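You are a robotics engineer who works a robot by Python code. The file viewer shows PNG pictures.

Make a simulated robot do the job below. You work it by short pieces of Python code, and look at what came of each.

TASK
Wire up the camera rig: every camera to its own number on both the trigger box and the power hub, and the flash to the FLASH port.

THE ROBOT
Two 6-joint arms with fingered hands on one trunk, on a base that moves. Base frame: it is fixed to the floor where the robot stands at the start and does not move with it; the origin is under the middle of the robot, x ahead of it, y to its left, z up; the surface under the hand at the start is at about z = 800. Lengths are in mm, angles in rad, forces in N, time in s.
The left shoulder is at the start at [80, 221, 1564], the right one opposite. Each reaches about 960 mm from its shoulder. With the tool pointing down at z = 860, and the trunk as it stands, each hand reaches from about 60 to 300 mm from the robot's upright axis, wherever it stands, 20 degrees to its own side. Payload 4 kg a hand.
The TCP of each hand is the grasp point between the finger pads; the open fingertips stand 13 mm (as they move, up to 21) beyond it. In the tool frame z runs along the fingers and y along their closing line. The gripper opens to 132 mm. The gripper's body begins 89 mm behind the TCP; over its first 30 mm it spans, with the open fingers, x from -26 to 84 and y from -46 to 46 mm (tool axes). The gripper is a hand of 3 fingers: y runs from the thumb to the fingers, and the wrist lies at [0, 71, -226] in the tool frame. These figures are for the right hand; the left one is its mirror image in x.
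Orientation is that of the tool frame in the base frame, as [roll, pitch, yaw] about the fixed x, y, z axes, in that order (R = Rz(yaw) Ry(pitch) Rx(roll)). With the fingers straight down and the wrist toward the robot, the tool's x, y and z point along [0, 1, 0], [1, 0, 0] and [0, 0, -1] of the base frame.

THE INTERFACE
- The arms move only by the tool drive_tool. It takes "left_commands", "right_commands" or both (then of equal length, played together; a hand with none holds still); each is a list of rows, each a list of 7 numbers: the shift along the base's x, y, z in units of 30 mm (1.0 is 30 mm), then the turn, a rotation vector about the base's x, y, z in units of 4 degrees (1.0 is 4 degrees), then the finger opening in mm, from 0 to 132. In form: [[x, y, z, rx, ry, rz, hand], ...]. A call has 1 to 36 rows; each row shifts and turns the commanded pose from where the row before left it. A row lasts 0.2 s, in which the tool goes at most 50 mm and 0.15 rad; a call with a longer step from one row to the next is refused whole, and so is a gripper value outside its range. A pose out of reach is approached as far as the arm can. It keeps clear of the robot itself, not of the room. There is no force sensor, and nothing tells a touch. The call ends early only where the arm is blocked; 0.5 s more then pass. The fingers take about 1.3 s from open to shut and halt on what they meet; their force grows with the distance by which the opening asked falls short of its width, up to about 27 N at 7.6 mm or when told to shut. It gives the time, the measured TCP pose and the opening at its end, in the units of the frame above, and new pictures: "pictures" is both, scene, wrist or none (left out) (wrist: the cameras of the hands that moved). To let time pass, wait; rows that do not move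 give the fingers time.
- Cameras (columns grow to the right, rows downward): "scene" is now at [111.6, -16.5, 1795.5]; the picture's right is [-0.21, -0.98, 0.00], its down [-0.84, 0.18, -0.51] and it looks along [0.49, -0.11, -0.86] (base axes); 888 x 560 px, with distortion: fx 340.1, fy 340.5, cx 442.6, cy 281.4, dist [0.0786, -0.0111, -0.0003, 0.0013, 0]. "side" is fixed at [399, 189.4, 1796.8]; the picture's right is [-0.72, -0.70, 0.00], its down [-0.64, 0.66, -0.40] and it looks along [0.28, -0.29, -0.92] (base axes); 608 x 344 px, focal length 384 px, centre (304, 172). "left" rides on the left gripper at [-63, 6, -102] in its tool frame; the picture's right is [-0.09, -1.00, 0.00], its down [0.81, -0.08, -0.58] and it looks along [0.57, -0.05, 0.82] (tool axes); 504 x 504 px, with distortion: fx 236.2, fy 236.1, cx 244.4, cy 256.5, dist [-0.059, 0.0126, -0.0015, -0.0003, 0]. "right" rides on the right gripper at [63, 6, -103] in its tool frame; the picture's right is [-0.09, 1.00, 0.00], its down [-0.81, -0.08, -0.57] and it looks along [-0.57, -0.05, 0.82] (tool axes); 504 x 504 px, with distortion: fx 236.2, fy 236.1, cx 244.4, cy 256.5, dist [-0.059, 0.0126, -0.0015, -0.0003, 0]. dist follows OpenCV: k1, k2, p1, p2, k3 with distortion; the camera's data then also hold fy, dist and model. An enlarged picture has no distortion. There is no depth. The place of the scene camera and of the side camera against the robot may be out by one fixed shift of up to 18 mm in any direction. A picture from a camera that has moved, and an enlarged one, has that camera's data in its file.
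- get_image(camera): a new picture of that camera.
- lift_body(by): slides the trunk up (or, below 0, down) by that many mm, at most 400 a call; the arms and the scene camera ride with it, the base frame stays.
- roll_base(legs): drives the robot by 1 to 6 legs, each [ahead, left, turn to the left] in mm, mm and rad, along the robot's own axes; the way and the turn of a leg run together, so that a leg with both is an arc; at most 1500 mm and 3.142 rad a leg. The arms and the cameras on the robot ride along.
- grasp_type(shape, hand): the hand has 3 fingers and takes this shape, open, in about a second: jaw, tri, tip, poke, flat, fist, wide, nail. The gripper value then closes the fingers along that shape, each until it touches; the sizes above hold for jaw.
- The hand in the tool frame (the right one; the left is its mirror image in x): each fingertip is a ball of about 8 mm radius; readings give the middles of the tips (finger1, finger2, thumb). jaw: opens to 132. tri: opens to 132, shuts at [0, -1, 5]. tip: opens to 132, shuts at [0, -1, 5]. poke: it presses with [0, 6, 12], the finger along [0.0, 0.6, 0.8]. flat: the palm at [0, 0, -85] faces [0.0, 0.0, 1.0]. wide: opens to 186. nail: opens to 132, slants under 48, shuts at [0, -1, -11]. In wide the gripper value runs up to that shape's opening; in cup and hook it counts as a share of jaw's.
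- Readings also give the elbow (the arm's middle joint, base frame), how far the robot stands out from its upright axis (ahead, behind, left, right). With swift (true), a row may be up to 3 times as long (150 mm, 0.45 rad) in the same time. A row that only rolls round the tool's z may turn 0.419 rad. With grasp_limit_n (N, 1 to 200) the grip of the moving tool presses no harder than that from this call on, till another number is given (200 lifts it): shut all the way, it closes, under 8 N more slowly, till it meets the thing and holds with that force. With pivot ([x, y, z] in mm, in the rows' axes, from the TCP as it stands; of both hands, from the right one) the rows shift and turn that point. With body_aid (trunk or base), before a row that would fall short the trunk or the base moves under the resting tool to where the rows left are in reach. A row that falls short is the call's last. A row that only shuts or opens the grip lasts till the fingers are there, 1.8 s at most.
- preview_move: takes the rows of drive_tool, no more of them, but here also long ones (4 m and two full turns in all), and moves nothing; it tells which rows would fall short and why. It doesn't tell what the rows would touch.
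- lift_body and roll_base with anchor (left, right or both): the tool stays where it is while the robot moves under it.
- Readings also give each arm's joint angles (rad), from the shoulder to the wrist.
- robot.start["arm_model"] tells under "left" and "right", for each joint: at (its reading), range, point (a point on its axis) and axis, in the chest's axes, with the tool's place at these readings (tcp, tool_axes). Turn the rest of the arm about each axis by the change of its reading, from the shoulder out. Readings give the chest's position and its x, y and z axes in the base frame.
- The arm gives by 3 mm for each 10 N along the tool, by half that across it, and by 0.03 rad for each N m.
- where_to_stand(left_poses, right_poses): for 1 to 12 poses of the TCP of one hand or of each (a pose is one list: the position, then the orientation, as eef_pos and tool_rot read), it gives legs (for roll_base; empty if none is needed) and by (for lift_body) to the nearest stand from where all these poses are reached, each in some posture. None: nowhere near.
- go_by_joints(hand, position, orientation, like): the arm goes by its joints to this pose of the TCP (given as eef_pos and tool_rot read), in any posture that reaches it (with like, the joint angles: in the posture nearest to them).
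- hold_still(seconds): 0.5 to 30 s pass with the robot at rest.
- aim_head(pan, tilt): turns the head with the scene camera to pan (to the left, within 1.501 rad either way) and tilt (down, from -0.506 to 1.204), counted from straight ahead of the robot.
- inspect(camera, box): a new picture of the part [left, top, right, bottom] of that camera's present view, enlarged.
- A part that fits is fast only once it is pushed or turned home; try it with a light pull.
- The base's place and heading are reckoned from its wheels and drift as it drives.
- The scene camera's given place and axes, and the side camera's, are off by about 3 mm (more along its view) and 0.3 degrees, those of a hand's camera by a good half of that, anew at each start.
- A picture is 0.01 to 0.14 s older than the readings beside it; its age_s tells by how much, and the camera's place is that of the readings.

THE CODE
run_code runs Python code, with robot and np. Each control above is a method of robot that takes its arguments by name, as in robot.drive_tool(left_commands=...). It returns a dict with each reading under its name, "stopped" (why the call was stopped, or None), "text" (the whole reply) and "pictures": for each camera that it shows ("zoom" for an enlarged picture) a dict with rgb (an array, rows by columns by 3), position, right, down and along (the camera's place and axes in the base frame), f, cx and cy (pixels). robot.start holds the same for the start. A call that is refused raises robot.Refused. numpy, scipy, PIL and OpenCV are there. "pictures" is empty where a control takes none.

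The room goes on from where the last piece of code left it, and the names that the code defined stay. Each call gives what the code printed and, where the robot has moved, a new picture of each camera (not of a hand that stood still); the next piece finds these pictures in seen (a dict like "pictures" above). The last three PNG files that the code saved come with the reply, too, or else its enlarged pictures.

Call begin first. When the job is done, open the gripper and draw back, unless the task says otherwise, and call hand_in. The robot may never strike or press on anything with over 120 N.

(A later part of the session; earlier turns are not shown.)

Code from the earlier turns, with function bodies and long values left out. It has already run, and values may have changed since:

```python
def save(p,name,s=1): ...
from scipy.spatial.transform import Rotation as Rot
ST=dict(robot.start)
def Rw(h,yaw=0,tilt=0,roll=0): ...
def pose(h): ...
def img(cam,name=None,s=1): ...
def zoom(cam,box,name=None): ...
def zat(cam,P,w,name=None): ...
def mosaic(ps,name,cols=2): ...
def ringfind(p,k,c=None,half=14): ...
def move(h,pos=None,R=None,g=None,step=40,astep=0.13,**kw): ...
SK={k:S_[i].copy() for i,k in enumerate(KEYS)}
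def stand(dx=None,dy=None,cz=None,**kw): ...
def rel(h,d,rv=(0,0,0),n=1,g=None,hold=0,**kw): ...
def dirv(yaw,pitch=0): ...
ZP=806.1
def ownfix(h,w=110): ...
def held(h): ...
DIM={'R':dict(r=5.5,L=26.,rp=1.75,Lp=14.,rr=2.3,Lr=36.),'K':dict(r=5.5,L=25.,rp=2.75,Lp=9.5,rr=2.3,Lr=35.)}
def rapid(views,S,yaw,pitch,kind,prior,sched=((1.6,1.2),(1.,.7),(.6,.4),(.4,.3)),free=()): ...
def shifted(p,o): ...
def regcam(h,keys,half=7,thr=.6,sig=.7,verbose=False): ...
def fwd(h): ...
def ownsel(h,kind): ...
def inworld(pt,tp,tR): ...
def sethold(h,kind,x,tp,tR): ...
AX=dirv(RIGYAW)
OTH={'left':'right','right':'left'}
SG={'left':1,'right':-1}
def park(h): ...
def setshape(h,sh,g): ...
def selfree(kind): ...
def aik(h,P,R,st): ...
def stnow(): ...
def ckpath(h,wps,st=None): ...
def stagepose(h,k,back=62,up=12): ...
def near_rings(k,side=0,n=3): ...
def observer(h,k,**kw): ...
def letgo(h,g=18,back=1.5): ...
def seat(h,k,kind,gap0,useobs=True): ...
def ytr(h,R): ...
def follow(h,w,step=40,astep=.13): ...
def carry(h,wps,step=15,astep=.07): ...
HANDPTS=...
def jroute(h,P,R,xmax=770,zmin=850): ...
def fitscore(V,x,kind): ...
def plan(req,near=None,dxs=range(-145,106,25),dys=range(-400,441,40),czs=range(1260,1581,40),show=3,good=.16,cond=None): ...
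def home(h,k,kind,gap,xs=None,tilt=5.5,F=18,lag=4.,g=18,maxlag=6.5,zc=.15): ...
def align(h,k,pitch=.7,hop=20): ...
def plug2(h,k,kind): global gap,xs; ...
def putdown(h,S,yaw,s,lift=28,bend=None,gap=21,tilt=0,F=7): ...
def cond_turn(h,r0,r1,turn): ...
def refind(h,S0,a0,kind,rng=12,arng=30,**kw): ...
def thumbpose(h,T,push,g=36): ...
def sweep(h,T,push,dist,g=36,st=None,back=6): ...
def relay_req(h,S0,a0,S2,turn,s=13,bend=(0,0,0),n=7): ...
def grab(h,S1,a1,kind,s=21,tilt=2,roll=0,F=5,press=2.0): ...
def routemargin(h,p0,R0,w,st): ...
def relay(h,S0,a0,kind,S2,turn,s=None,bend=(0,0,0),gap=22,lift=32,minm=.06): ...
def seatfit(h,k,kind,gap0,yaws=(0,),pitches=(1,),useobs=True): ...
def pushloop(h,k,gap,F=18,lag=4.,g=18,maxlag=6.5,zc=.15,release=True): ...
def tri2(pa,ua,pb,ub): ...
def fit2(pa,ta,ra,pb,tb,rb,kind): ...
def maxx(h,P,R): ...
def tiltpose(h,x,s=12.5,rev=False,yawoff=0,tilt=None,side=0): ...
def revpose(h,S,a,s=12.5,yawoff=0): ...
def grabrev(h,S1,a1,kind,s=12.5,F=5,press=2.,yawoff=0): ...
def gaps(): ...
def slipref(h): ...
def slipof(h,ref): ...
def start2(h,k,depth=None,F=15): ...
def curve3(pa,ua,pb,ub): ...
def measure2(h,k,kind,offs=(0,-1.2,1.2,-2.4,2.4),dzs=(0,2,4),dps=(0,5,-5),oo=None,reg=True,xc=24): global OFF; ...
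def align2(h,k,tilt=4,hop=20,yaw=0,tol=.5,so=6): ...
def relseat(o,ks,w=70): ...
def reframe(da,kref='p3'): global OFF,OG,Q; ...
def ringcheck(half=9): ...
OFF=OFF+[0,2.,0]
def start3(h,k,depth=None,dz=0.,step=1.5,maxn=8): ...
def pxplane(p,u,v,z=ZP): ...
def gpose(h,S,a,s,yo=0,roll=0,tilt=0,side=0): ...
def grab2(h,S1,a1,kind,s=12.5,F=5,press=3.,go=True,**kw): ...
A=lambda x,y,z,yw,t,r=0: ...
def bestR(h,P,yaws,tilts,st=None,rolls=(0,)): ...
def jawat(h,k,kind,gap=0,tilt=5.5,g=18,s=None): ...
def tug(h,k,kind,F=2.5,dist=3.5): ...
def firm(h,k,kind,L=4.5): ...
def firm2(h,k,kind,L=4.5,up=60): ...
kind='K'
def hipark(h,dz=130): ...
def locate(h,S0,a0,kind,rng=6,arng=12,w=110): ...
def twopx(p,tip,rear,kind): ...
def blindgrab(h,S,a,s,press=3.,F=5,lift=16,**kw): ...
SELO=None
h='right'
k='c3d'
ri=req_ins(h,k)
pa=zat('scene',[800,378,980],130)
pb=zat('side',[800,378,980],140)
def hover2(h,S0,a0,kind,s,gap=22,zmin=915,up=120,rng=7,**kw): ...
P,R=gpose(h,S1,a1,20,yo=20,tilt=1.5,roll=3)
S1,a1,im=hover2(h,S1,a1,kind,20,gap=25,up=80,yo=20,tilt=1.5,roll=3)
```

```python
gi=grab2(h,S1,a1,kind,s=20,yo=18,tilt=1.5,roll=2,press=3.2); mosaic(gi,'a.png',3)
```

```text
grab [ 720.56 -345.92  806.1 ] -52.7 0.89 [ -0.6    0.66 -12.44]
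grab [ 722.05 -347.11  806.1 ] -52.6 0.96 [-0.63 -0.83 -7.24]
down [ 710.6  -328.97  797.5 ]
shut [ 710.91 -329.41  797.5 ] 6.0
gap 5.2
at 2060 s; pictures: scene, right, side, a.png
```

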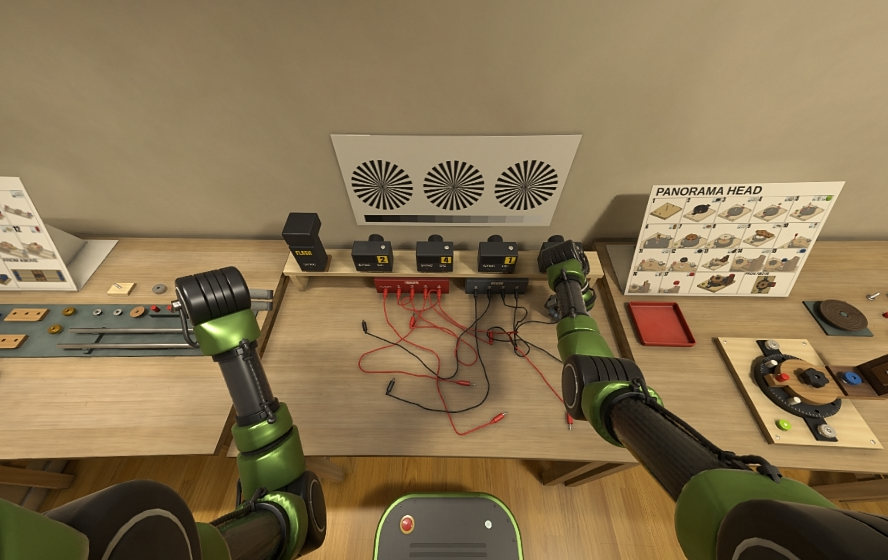

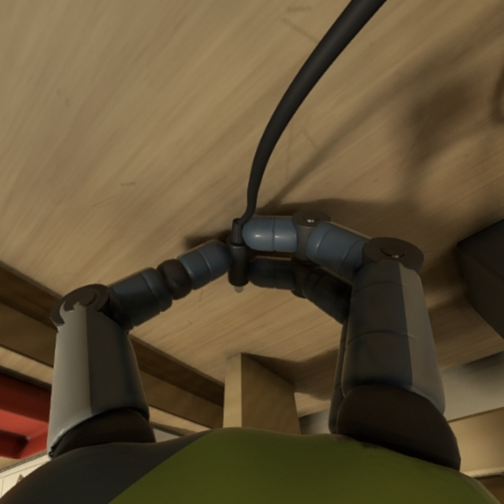

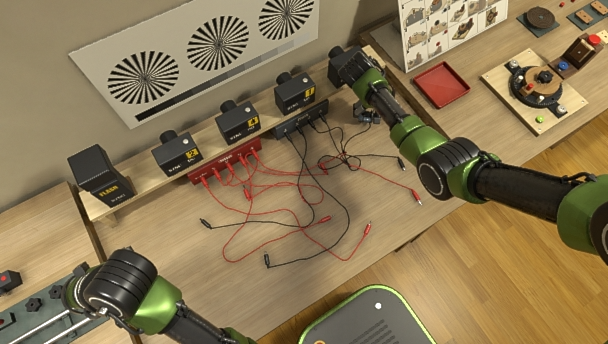

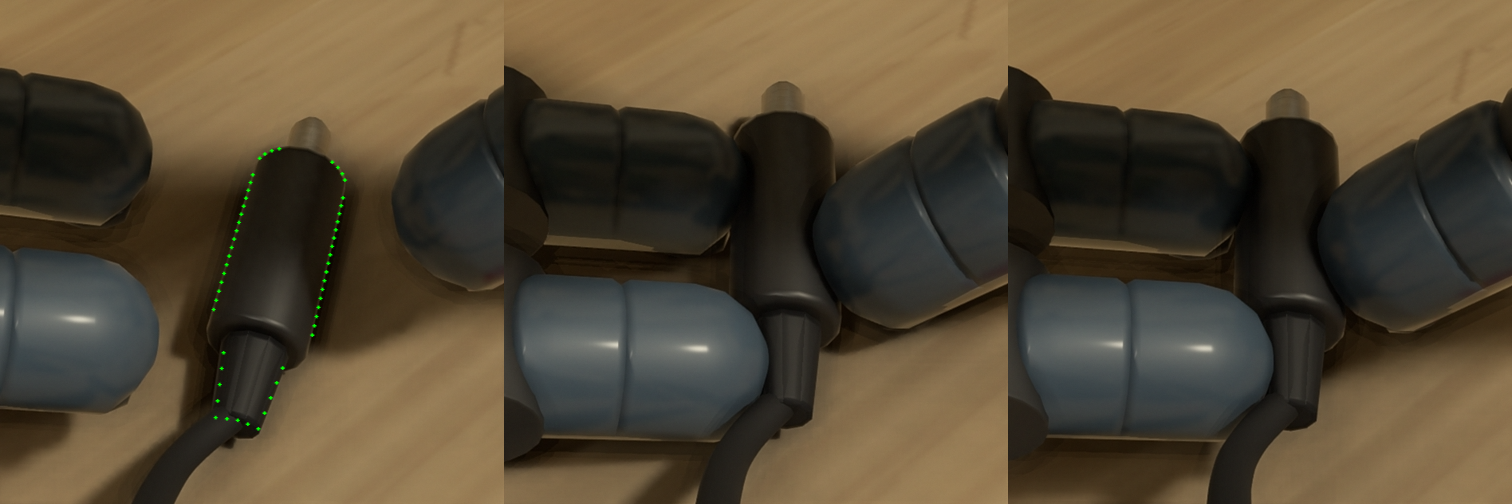

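```python
def regrip(h,kind,s,gap=20,ds=0,back=3,**kw):
    """set the held plug down, open, find it, take it again"""
    rel(h,[0,0,799.8-pose(h)[0][2]],n=2,hold=2); rel(h,[0,0,0],g=gap,hold=2); p0,R0=pose(h); y=ytr(h,R0)[0]; rel(h,[0,0,14]-back*dirv(y),n=2,hold=3)
    S0=np.r_[(p0+(s+ds)*dirv(y))[:2],ZP]; S1,a1,sc,p,im=locate(h,S0,y+5*SG[h],kind,rng=8,arng=20); e=fitscore([(p,SELO or selfree(kind))],np.r_[S1,a1,0],kind)[0]; print('refound',S1,round(a1,1),round(sc,2),round(e,2))
    if e<.6: mosaic([im,img(h)],'a.png'); raise Exception('doubtful')
    gi=grab2(h,S1,a1,kind,s=s,**kw); mosaic(gi,'a.png',3); return gi
ok=carry(h,[A(690,-328,807,-8,1.5,-1.5)],step=8)
gi=regrip(h,kind,20,tilt=1.5,press=3.2)
```

```text
carried to [ 690.   -330.58  808.9 ] 5.2
refound [ 702.69 -331.66  806.1 ] -11.4 0.8 0.48
Traceback (most recent call last):
  File "code250", line 8, in <module>
    gi=regrip(h,kind,20,tilt=1.5,press=3.2)
  File "code250", line 5, in regrip
    if e<.6: mosaic([im,img(h)],'a.png'); raise Exception('doubtful')
                                          ^^^^^^^^^^^^^^^^^^^^^^^^^^^
Exception: doubtful
at 2065 s; pictures: scene, right, side, a.png
```

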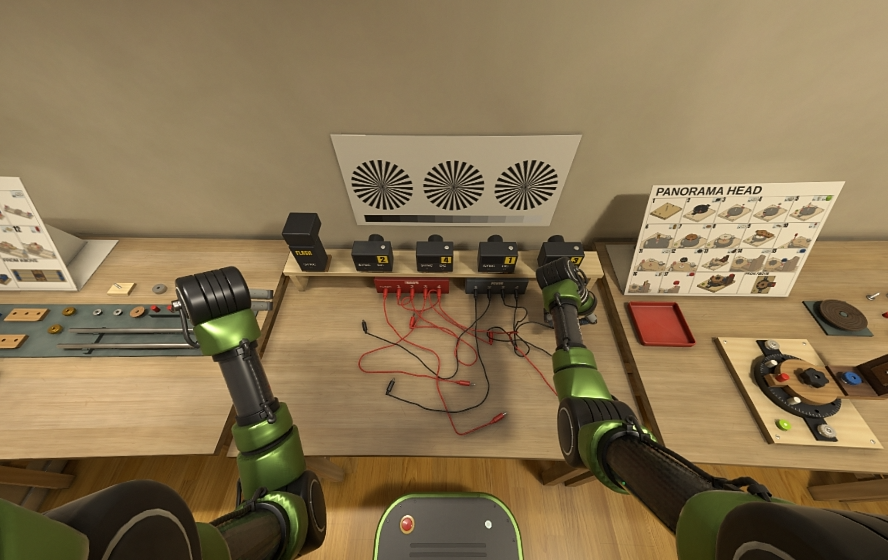

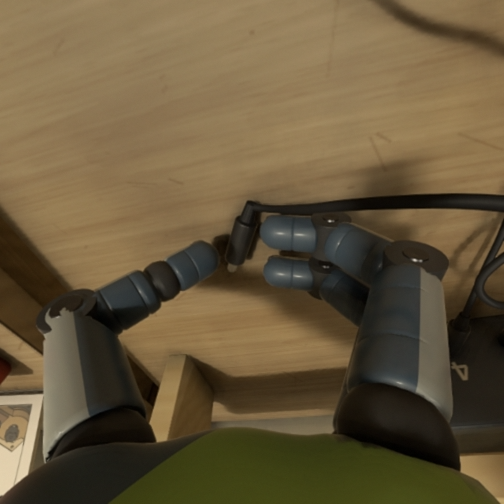

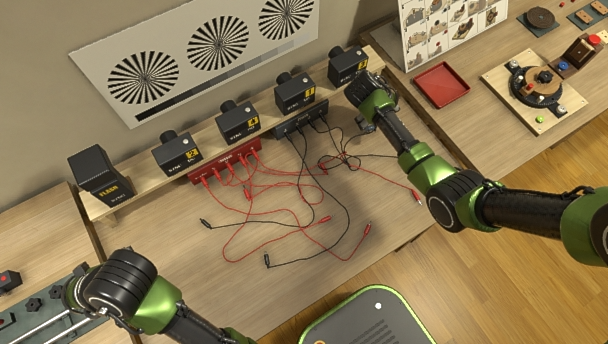

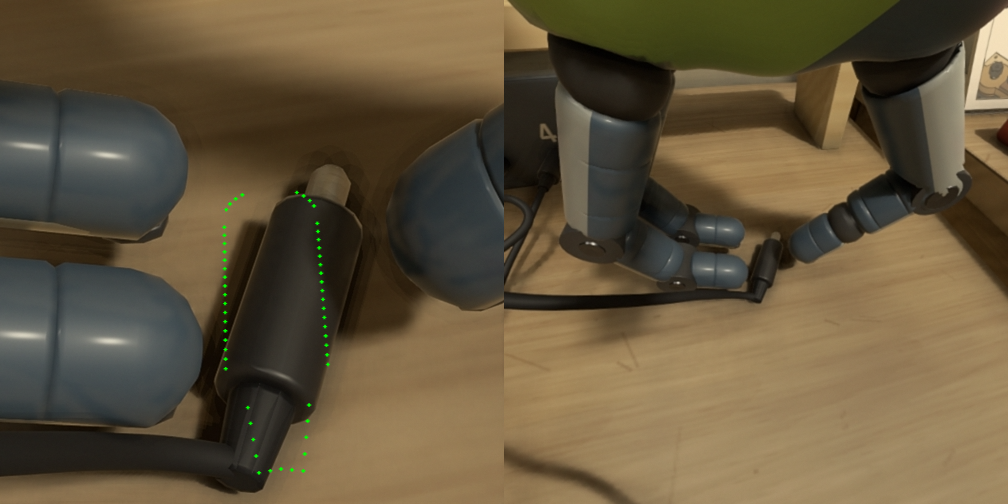

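```python
def grab2(h,S1,a1,kind,s=12.5,F=5,press=3.,go=True,need=7.6,**kw):
    """roll>0 lifts the two-finger side; side>0 shifts the hand toward the two-finger side"""
    ims=[]; P,R=gpose(h,S1,a1,s,**kw)
    if go: move(h,P+[0,0,14],R,step=15); rel(h,[0,0,0],hold=2)
    for i in range(5):
        S1,a1,sc,p,im=locate(h,S1,a1,kind,2,6); es=fitscore([(p,SELO or selfree(kind))],np.r_[S1,a1,0],kind)[0]
        P,R=gpose(h,S1,a1,s,**kw); d=P-p['tp']
        rv=np.degrees(Rot.from_matrix(R@p['tR'].T).as_rotvec()); print('grab',S1,round(a1,1),round(sc,2),round(es,2),d)
        if i==0: ims.append(im)
        if i==0 and es<.45: mosaic([im,img(h)],'a.png'); raise Exception('weak edges')
        if i>0 and np.linalg.norm(d[:2])<1.1 and np.linalg.norm(rv)<2 or i==4: break
        rel(h,d+[0,0,7],rv,n=max(2,int(np.linalg.norm(rv)/6)+1),hold=3)
    rel(h,[d[0]*.7,d[1]*.7,d[2]-press],n=3,hold=3); print('down',pose(h)[0]); ex=0
    for i in range(3):
        rel(h,[0,0,0],g=0,grasp_limit_n=F,hold=1); print('shut',pose(h)[0],ST[h+'_finger_gap'])
        if ST[h+'_finger_gap']>need or i==2: break
        rel(h,[0,0,0],g=14,hold=1); rel(h,[0,0,-1.2],hold=2); ex+=1.2
    ims.append(ownfix(h)); rel(h,[0,0,16+ex],n=3,hold=2); ims.append(ownfix(h)); print('gap',ST[h+'_finger_gap'])
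    return ims
p=zat(h,np.array([702.69,-331.66,ZP])-12*dirv(-11.4),110); save(p,'b.png')
p=img(h); S1,a1=twopx(p,(503-231,503-272),(503-253,503-203),kind); print(S1,a1)
S1,a1,sc,p,im=locate(h,S1,a1,kind,rng=3,arng=6); print(S1,a1,sc)
rel(h,[0,0,8]); gi=grab2(h,S1,a1,kind,s=19.5,yo=3,tilt=1.5,press=3.2); mosaic(gi,'a.png',3)
```

```text
len 46.44759616340606
[ 700.54 -337.02  806.1 ] -28.767211311536112
[ 699.42 -333.26  806.1 ] -19.401901553722375 0.7272727272727273
grab [ 699.79 -336.03  806.1 ] -28.2 0.96 0.91 [  1.79   0.91 -12.88]
grab [ 701.59 -335.81  806.1 ] -28.1 0.96 0.96 [ 1.64 -0.2  -8.23]
grab [ 703.1  -334.54  806.1 ] -28.6 0.85 0.55 [ 0.68  1.42 -6.99]
grab [ 702.6  -331.74  806.1 ] -28.9 0.89 0.58 [ 0.3   2.   -7.13]
grab [ 704.81 -327.9   806.1 ] -24.7 0.65 0.61 [ 1.18  2.57 -7.85]
down [ 687.31 -322.07  797.1 ]
shut [ 687.51 -321.61  796.9 ] 8.3
gap 7.0
at 2077 s; pictures: scene, right, side, b.png, a.png
```

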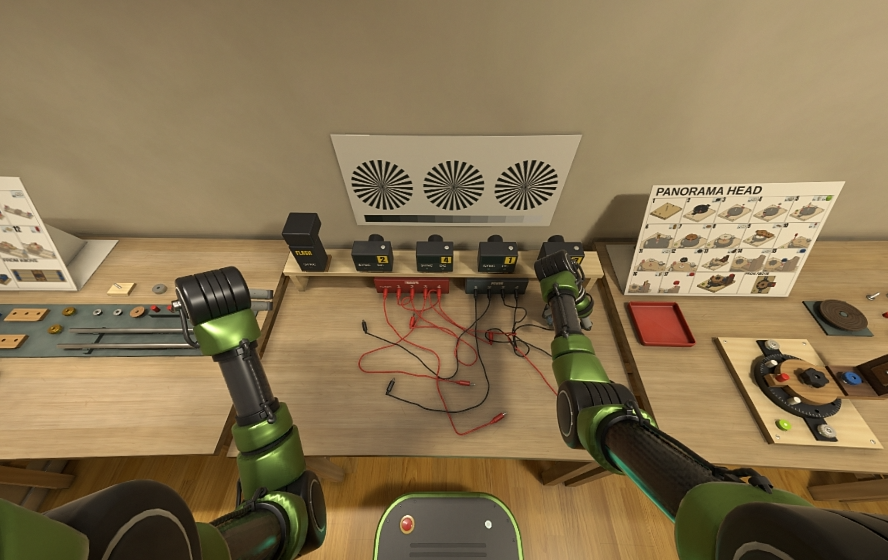

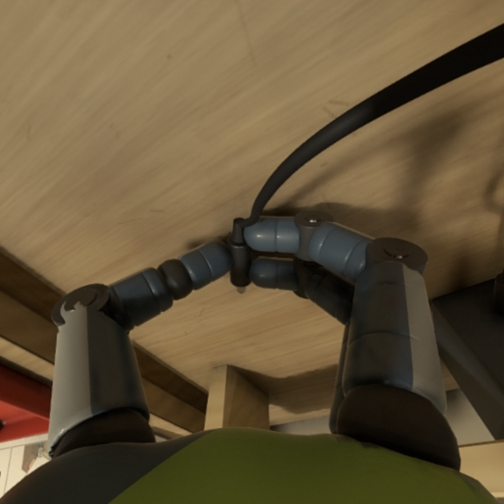

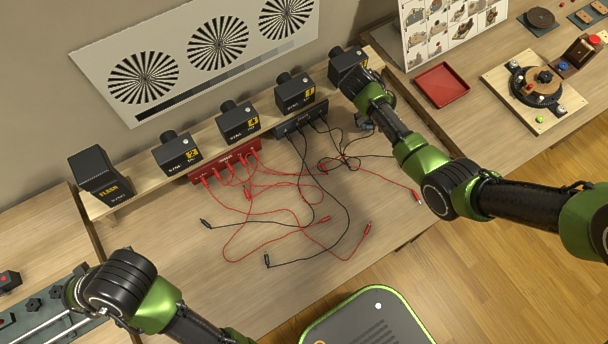

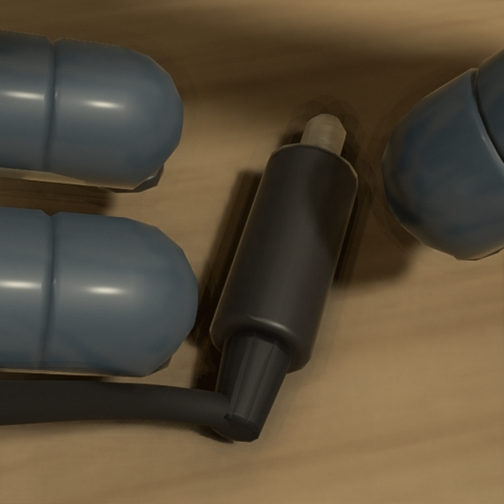

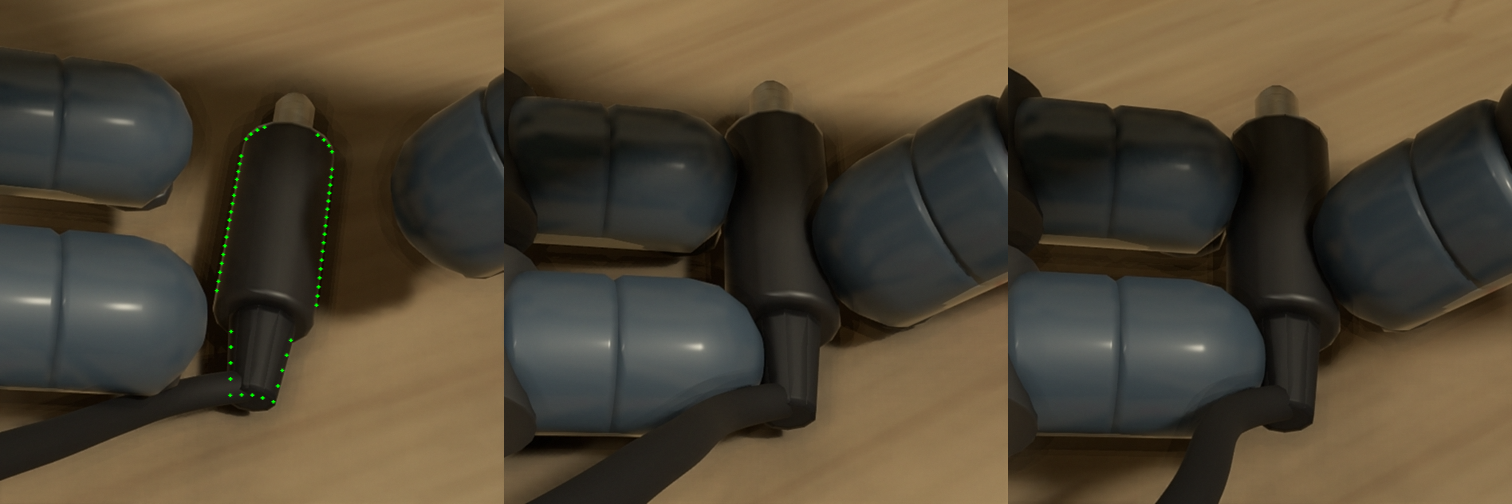

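```python
w=[A(690,-322,835,-40,8),A(700,-322,875,-55,22)]; print(ckpath(h,w))
ok=carry(h,w,step=8); ims=[ownfix(h),img(h)]; mosaic(ims,'a.png')
```

```text
(-0.03, array([-0.02,  0.41,  0.  ,  1.27, -0.73, -2.04, -0.67]))
carried to [ 702.8  -323.14  872.  ] 7.0
at 2080 s; pictures: scene, right, side, a.png
```

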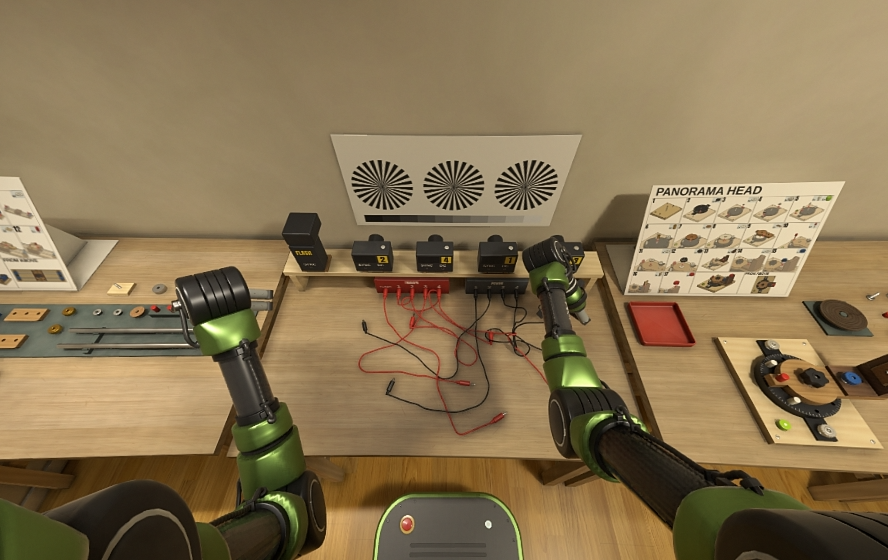

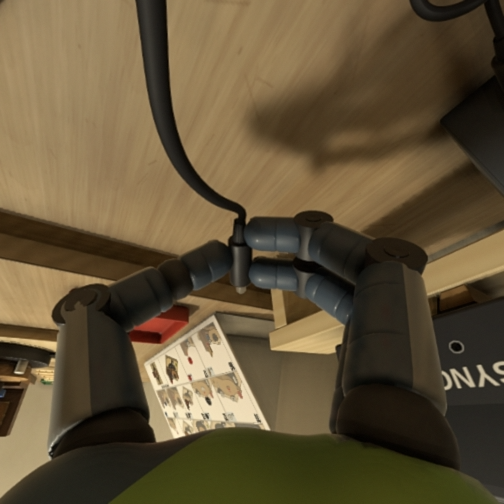

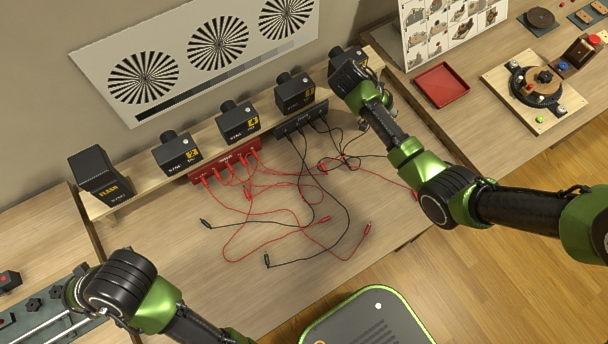

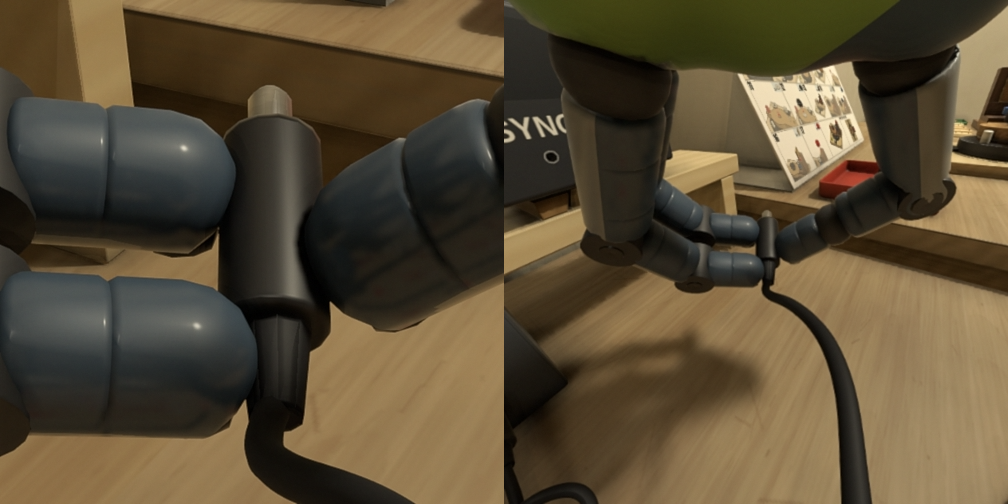

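```python
P,R=stagepose(h,k,up=4,back=36); print(P)
w=[A(705,-324,900,-35,18),A(715,-326,922,-10,10),(P,Rw(h,12,5))]; print(ckpath(h,w))
ok=carry(h,w,step=8)
if ok:
    observer(h,k,dz=80,cx=700); ims=measure2(h,k,kind,offs=(0,-1.2,1.2),dzs=(-1.5,0,2),dps=(0,-5,5)); mosaic([img(h),img('left')]+ims,'a.png',2)
```

```text
[ 722.63 -325.7   923.94]
(0.0, array([ 0.07,  0.37,  0.  ,  1.51, -0.64, -1.58, -1.93]))
carried to [ 721.   -326.03  924.1 ] 6.5
obs path 0.19
reg [-2.35  5.23 -0.26] ['c3d', 'c3s'] [-2.39  4.01  0.62] ['c3d', 'c3s']
in hand [-18.96  -2.69  -7.34] tip [-28.24  -4.65  -6.76] [0.11 1.55] q 0.74 [0.74 0.96] 1.2
in hand [-18.89  -2.88  -7.02] tip [-28.22  -4.67  -7.08] [1.15 5.48] q 0.72 [0.72 0.95] 1.2
in hand [-18.82  -2.81  -7.25] tip [-28.13  -4.67  -7.03] [0.72 3.74] q 0.74 [0.71 0.94] 1.2
in hand [-17.91  -2.78  -7.74] tip [-27.14  -4.81  -6.79] [-0.29 -0.66] q 0.77 [0.62 0.97] 0
in hand [-18.93  -2.7   -7.43] tip [-28.18  -4.76  -6.71] [-0.43  0.71] q 0.74 [0.69 0.96] 1.2
at 2097 s; pictures: scene, right, left, side, a.png
```

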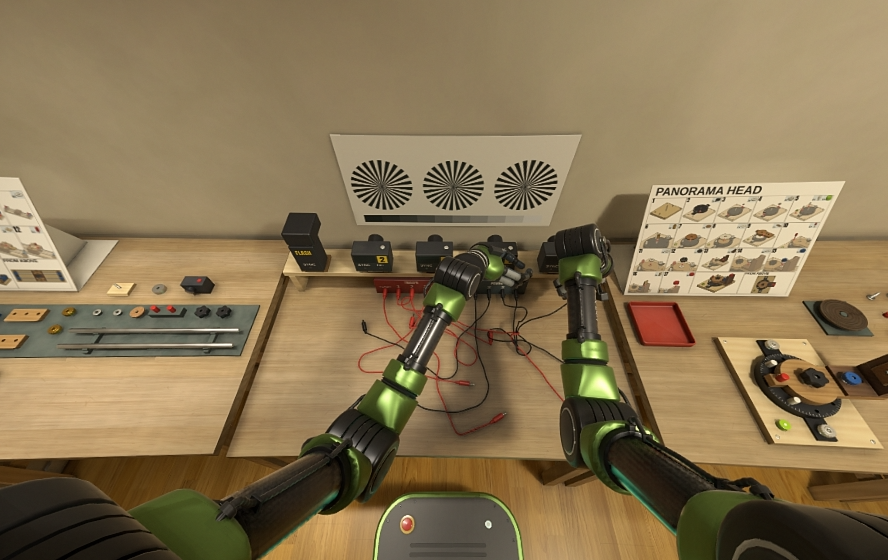

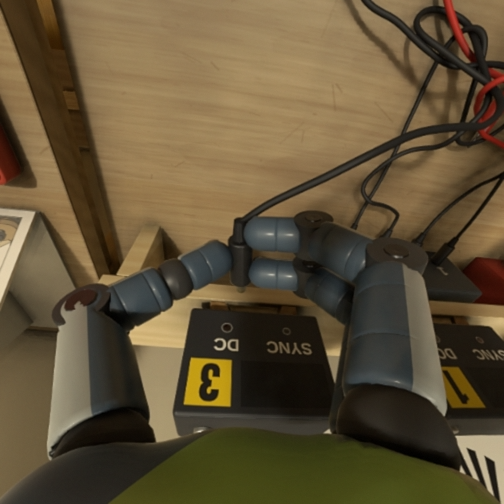

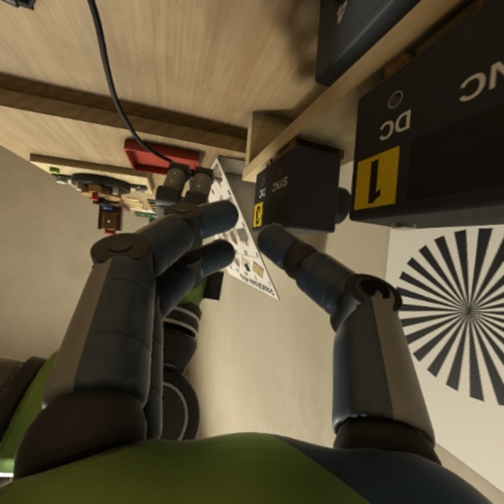

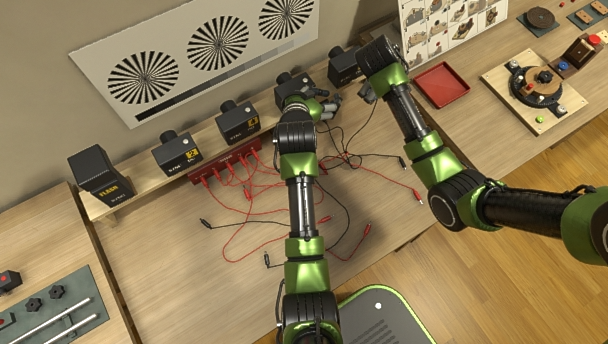

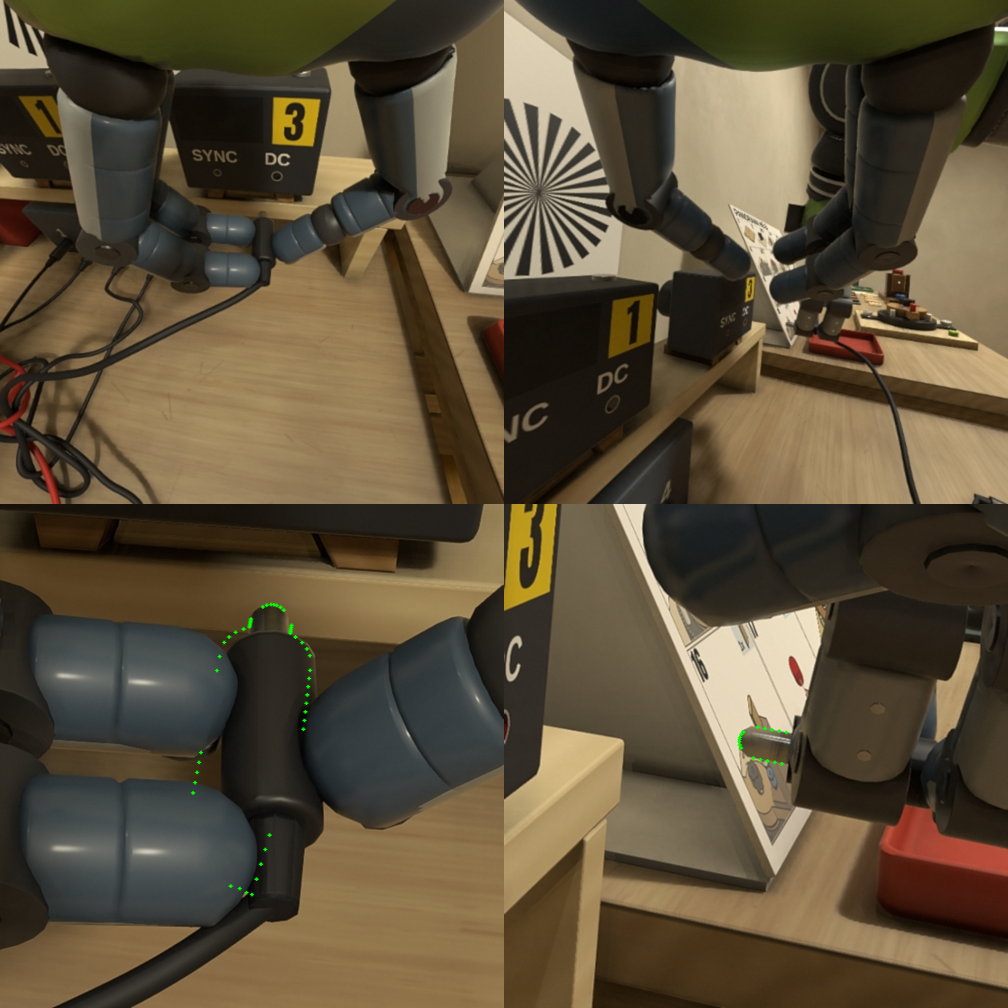

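```python
def measure2(h,k,kind,offs=(0,-1.2,1.2),dzs=(-1,1.5),dps=(0,5,-5),reg=True,xc=24,yaws=(-6,-3,0),s0=19.5,sel=None,verbose=3):
    global OFF
    o=OTH[h]
    if reg:
        o1,k1=regcam(h,near_rings(k),half=11,sig=3)
        if k1: OFF=np.array([o1[0],o1[1],0.])*.8+OFF*.2
        o1,k1=regcam(h,near_rings(k)); o2,k2=regcam(o,near_rings(k,SG[o]),thr=.5); print('reg',o1,k1,o2,k2)
    else: o1=OFF; o2=OFF
    pt=ownfix(h,120); p=zoom(h,[200,200,300,300]); tp,tR=p['tp']+o1,p['tR']; Lp=DIM[kind]['Lp']; po=zat(o,tp+tR@(fwd(h)*xc+[0,0,-6])-OFF,84); pw=inworld(pt,tp,tR)
    osel=[('tip',),('pin',max(1.2,Lp-9),Lp-3)]; res=[]; sel=sel or ownsel(h,kind); V0=[(pw,sel)]; c=[]
    for ya in yaws:
        for ds in(0,-2,2,-4):
            for dl in(0,-1,1):
                dt=fwd(h)*np.cos(np.radians(ya))+[0,np.sin(np.radians(ya)),0]; d0=tR@dt; y0,p0=np.degrees([np.arctan2(d0[1],d0[0]),np.arcsin(d0[2])])
                r=rapid(V0,tp+tR@((s0+ds)*dt+[0,-1.3+dl,-7.8]),y0,p0,kind,[2.5,2,.3,2,.5],sched=((1.2,1.),(.8,.6),(.5,.35))); c.append((fitscore(V0,r[0],kind)[0]+.5*r[1],r[0]))
    x1=max(c,key=lambda r:r[0])[1]; r=pw['position']-x1[:3]; r/=r[2]
    for ox in offs:
        V=[(pw,sel),(shifted(po,o2+ox*dirv(y0)),osel)]
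        for dz in dzs:
            for dp in dps:
                x,q,ims=rapid(V,x1[:3]+dz*r,x1[3],x1[4]+dp,kind,[2.5,2,2,2,4],sched=((1.4,1.),(1.,.7),(.5,.35))); sc=fitscore(V,x,kind); res.append((sc.sum()+q-.03*abs(ox),q,sc,x,ims,ox))
    res.sort(key=lambda r:-r[0])
    for _,q,sc,x,ims,ox in res[:verbose]: print('in hand',tR.T@(x[:3]-tp),'tip',tR.T@(x[:3]+Lp*dirv(x[3],x[4])-tp),x[3:],'q %.2f'%q,sc,ox)
    _,q,sc,x,ims,ox=res[0]; sethold(h,kind,x,tp,tR); return ims
ims=measure2(h,k,kind); mosaic(ims,'a.png',2); print(ST[h+'_finger_gap'],ytr(h,pose(h)[1]))
```

```text
reg [-2.43  5.23 -0.22] ['c3d', 'c3s'] [-2.57  4.48  0.76] ['c3d', 'c3s']
in hand [-18.78  -3.28  -7.04] tip [-28.25  -4.08  -6.91] [7.18 4.36] q 0.88 [0.86 0.97] 1.2
in hand [-18.77  -3.28  -7.04] tip [-28.24  -4.07  -6.91] [7.21 4.39] q 0.88 [0.86 0.97] 1.2
in hand [-18.01  -3.15  -7.1 ] tip [-27.46  -3.93  -7.59] [7.26 8.1 ] q 0.77 [0.79 0.96] 0
6.5 (np.float64(12.081254891840706), np.float64(5.156637393809602), np.float64(0.14794689324029556))
at 2097 s; pictures: a.png
```

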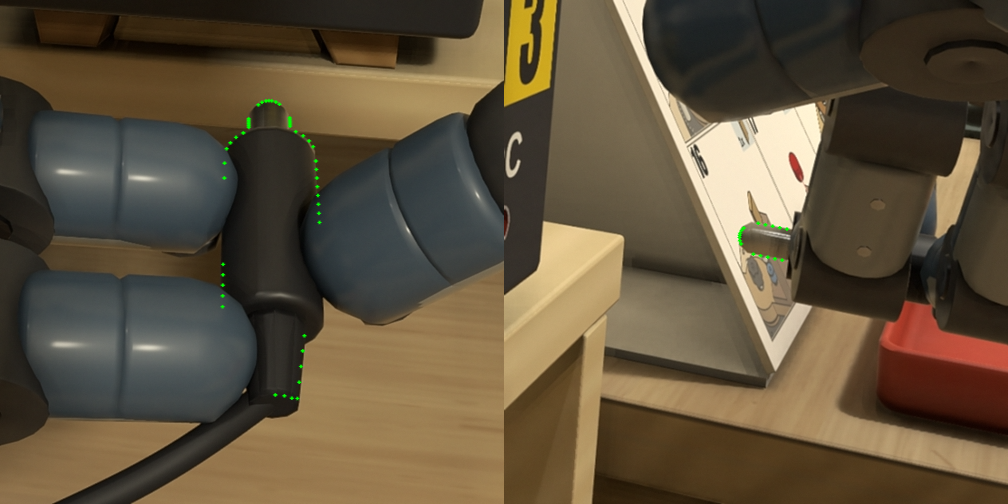

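```python
r0=slipref(h)
ok=align2(h,k,tilt=3,hop=0); sl,q,p=slipof(h,r0); print(ok,ST[h+'_finger_gap'],'slip',sl,q)
if ok and held(h) and abs(sl)<.8:
    dp,sl,lag,ims=start3(h,k,depth=5.3,dz=.1); mosaic([r0[0]]+ims+[zat('left',SK[k]-OFF-10*AX,84)],'a.png',3)
else: mosaic([r0[0],p],'a.png')
```

```text
align [-47.22   4.23   7.08] [7.18 4.36] [-0.31  2.17 -8.  ] hand [4.1 3.  0.1]
servo [-9.01  0.37  0.11] [-0.52  1.9 ] ['c3d']
servo [-5.31  0.39  0.54] [-0.55  1.9 ] ['c3d']
servo [-5.24  0.25  0.42] [-0.56  1.89] ['c3d']
True 6.5 slip 0.0 0.9763864874839783
depth/slip/lag 0.6/s0.0/l0.9 1.3/s0.3/l1.4 3.4/s0.5/l0.6 4.3/s0.8/l0.9 4.6/s0.9/l2.0 4.7/s1.7/l2.7 4.3/s3.0/l3.2 gap 6.4
at 2115 s; pictures: scene, right, side, a.png
```

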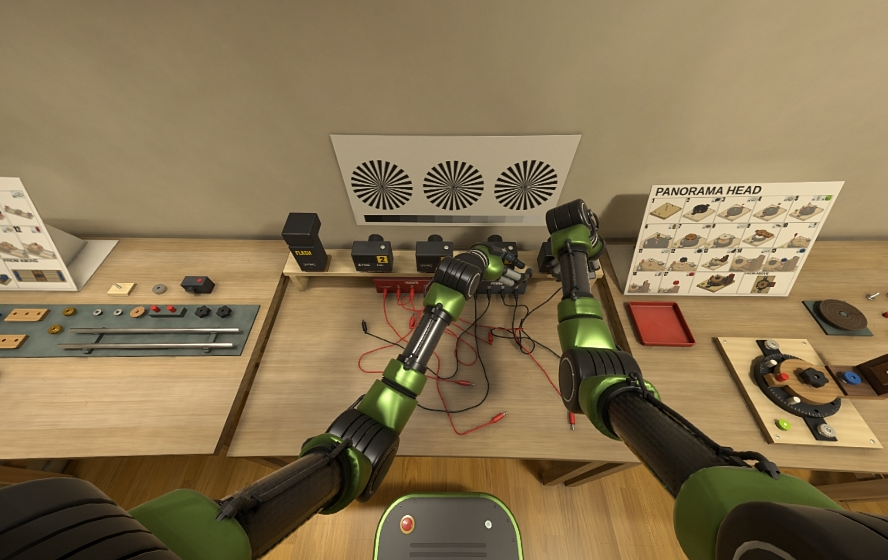

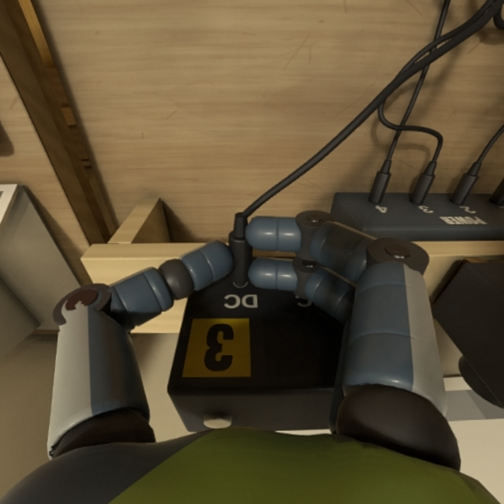

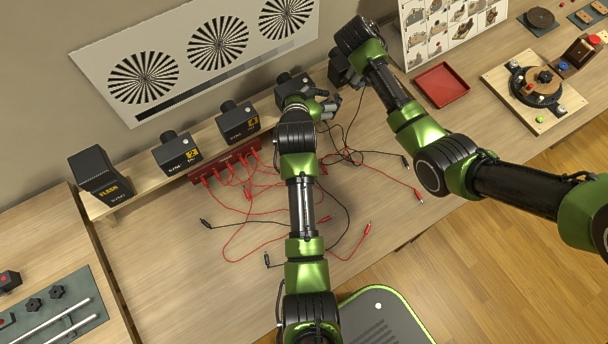

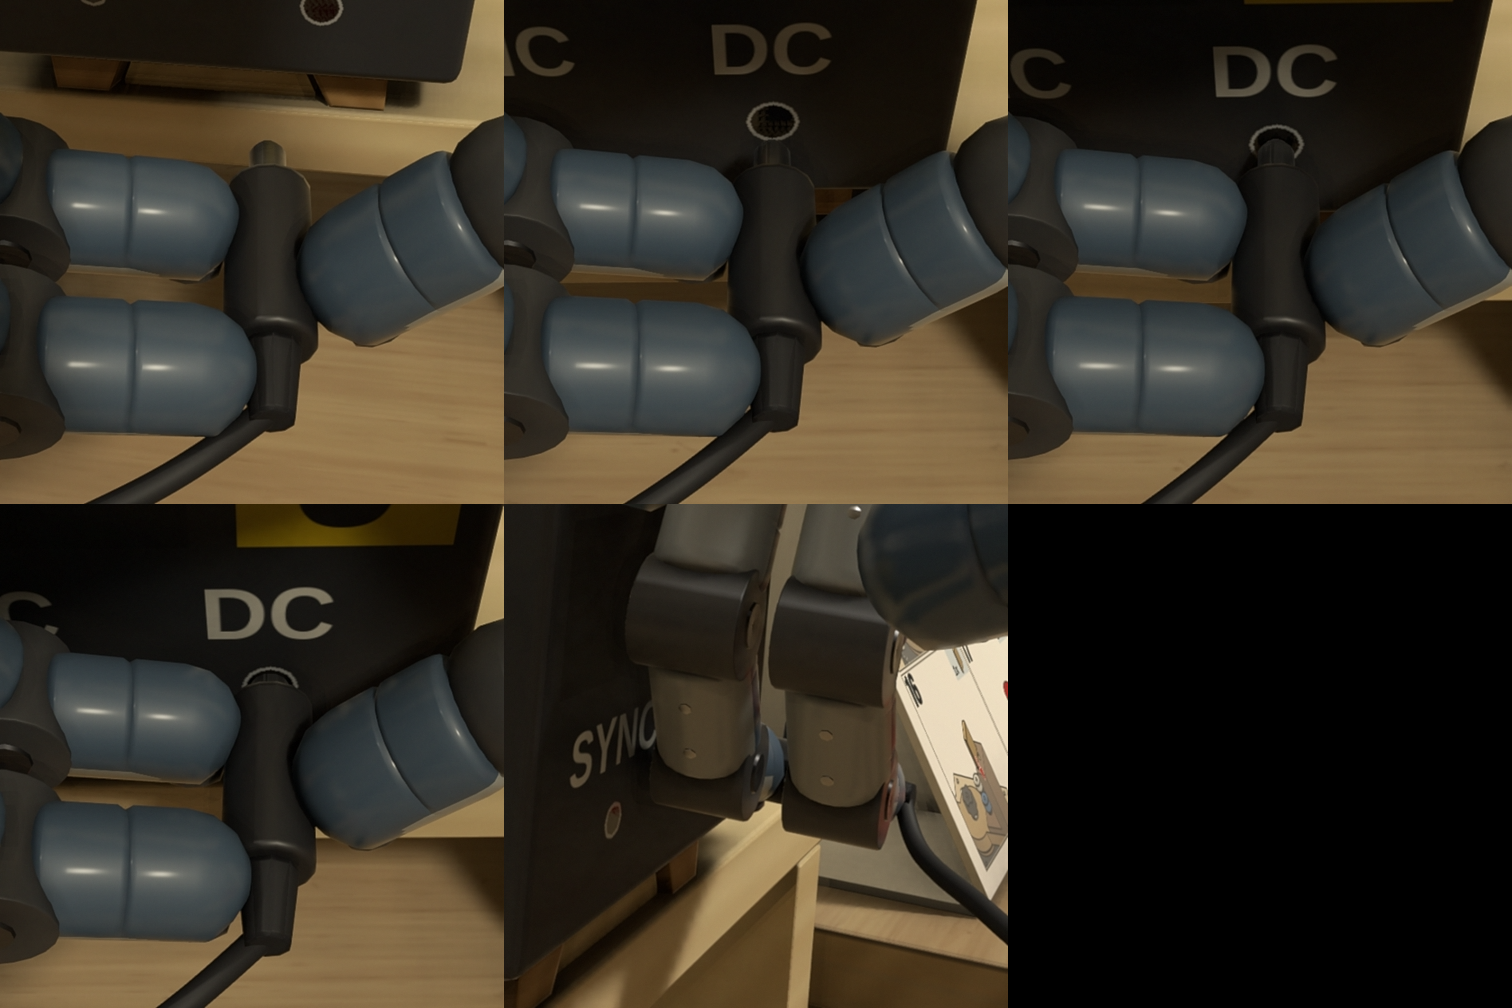

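```python
rel(h,-1.*AX,hold=1); letgo(h); gap,xs,im2=seatfit(h,k,kind,5,yaws=(0,-6),pitches=(2,7)); mosaic(im2+[img(h)],'a.png',3)
```

```text
seat c3d gap 5.1 lat 0.7 z -0.4 angles [-1.03  1.75] tip [ 4.45  0.57 -0.09] q 0.90 sc 1.80 [] ['c3s']
at 2121 s; pictures: scene, right, side, a.png
```

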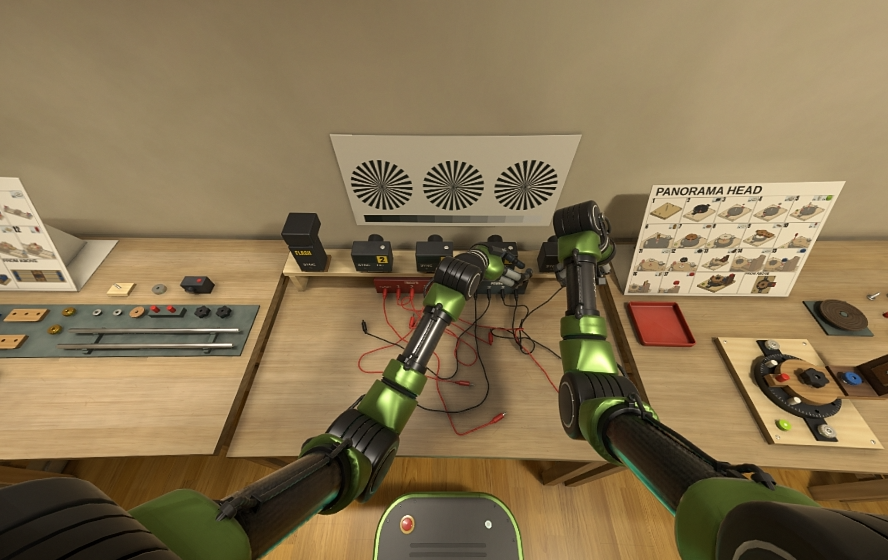

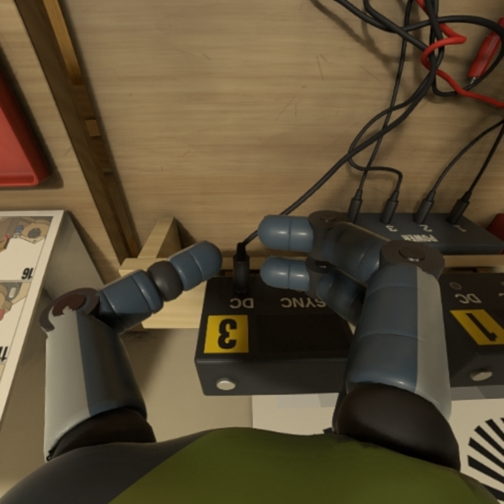

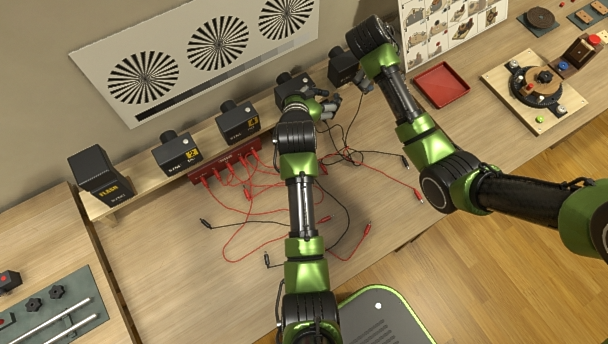

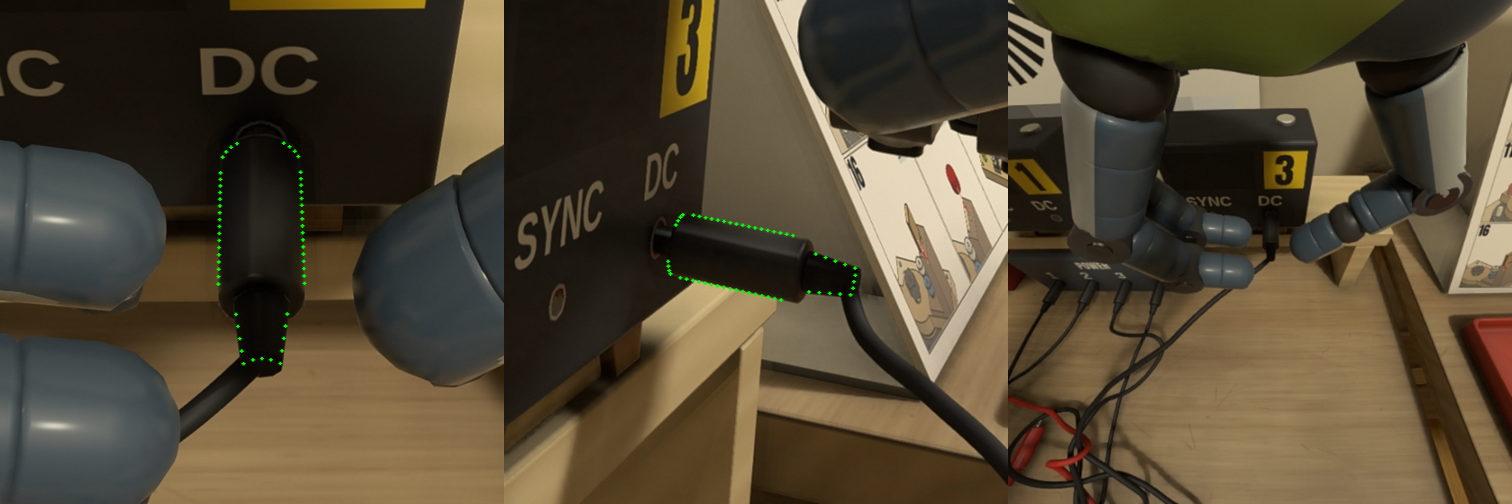

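```python
def ringobs(o,q):
    p=shifted(zat(o,SK[q]-OFF,84),OFF); P,s,im=ringfind(p,q,half=7); return (P-SK[q]).round(2),round(s,2)
print(ringobs('left','c3s'))
im3=home(h,k,kind,gap,xs,lag=3.3,maxlag=5); print(ringobs('left','c3s')); gap,xs,im4=seat(h,k,kind,0); mosaic(im3+im4,'a.png',2)
```

```text
(array([ 0.  ,  1.14, -0.97]), 0.61)
regrip error [ 0.69 -0.04 -0.32] [-0.61 -0.35 -0.59] droop [ 0.  0. -0.]
push 5.3:[0.4, 0.5, -0.0] 6.3:[2.1, -0.4, -0.8] 8.6:[3.8, -0.4, -0.1] 8.8:[4.3, 0.1, -0.8] 9.3:[4.8, 0.3, -0.6] gap was 5.1 5.3
(array([ 0.  ,  2.09, -0.23]), 0.62)
seat c3d gap 0.6 lat 0.5 z -0.0 angles [-1.78  0.19] q 0.85 [] ['c3s']
at 2154 s; pictures: scene, right, side, a.png
```

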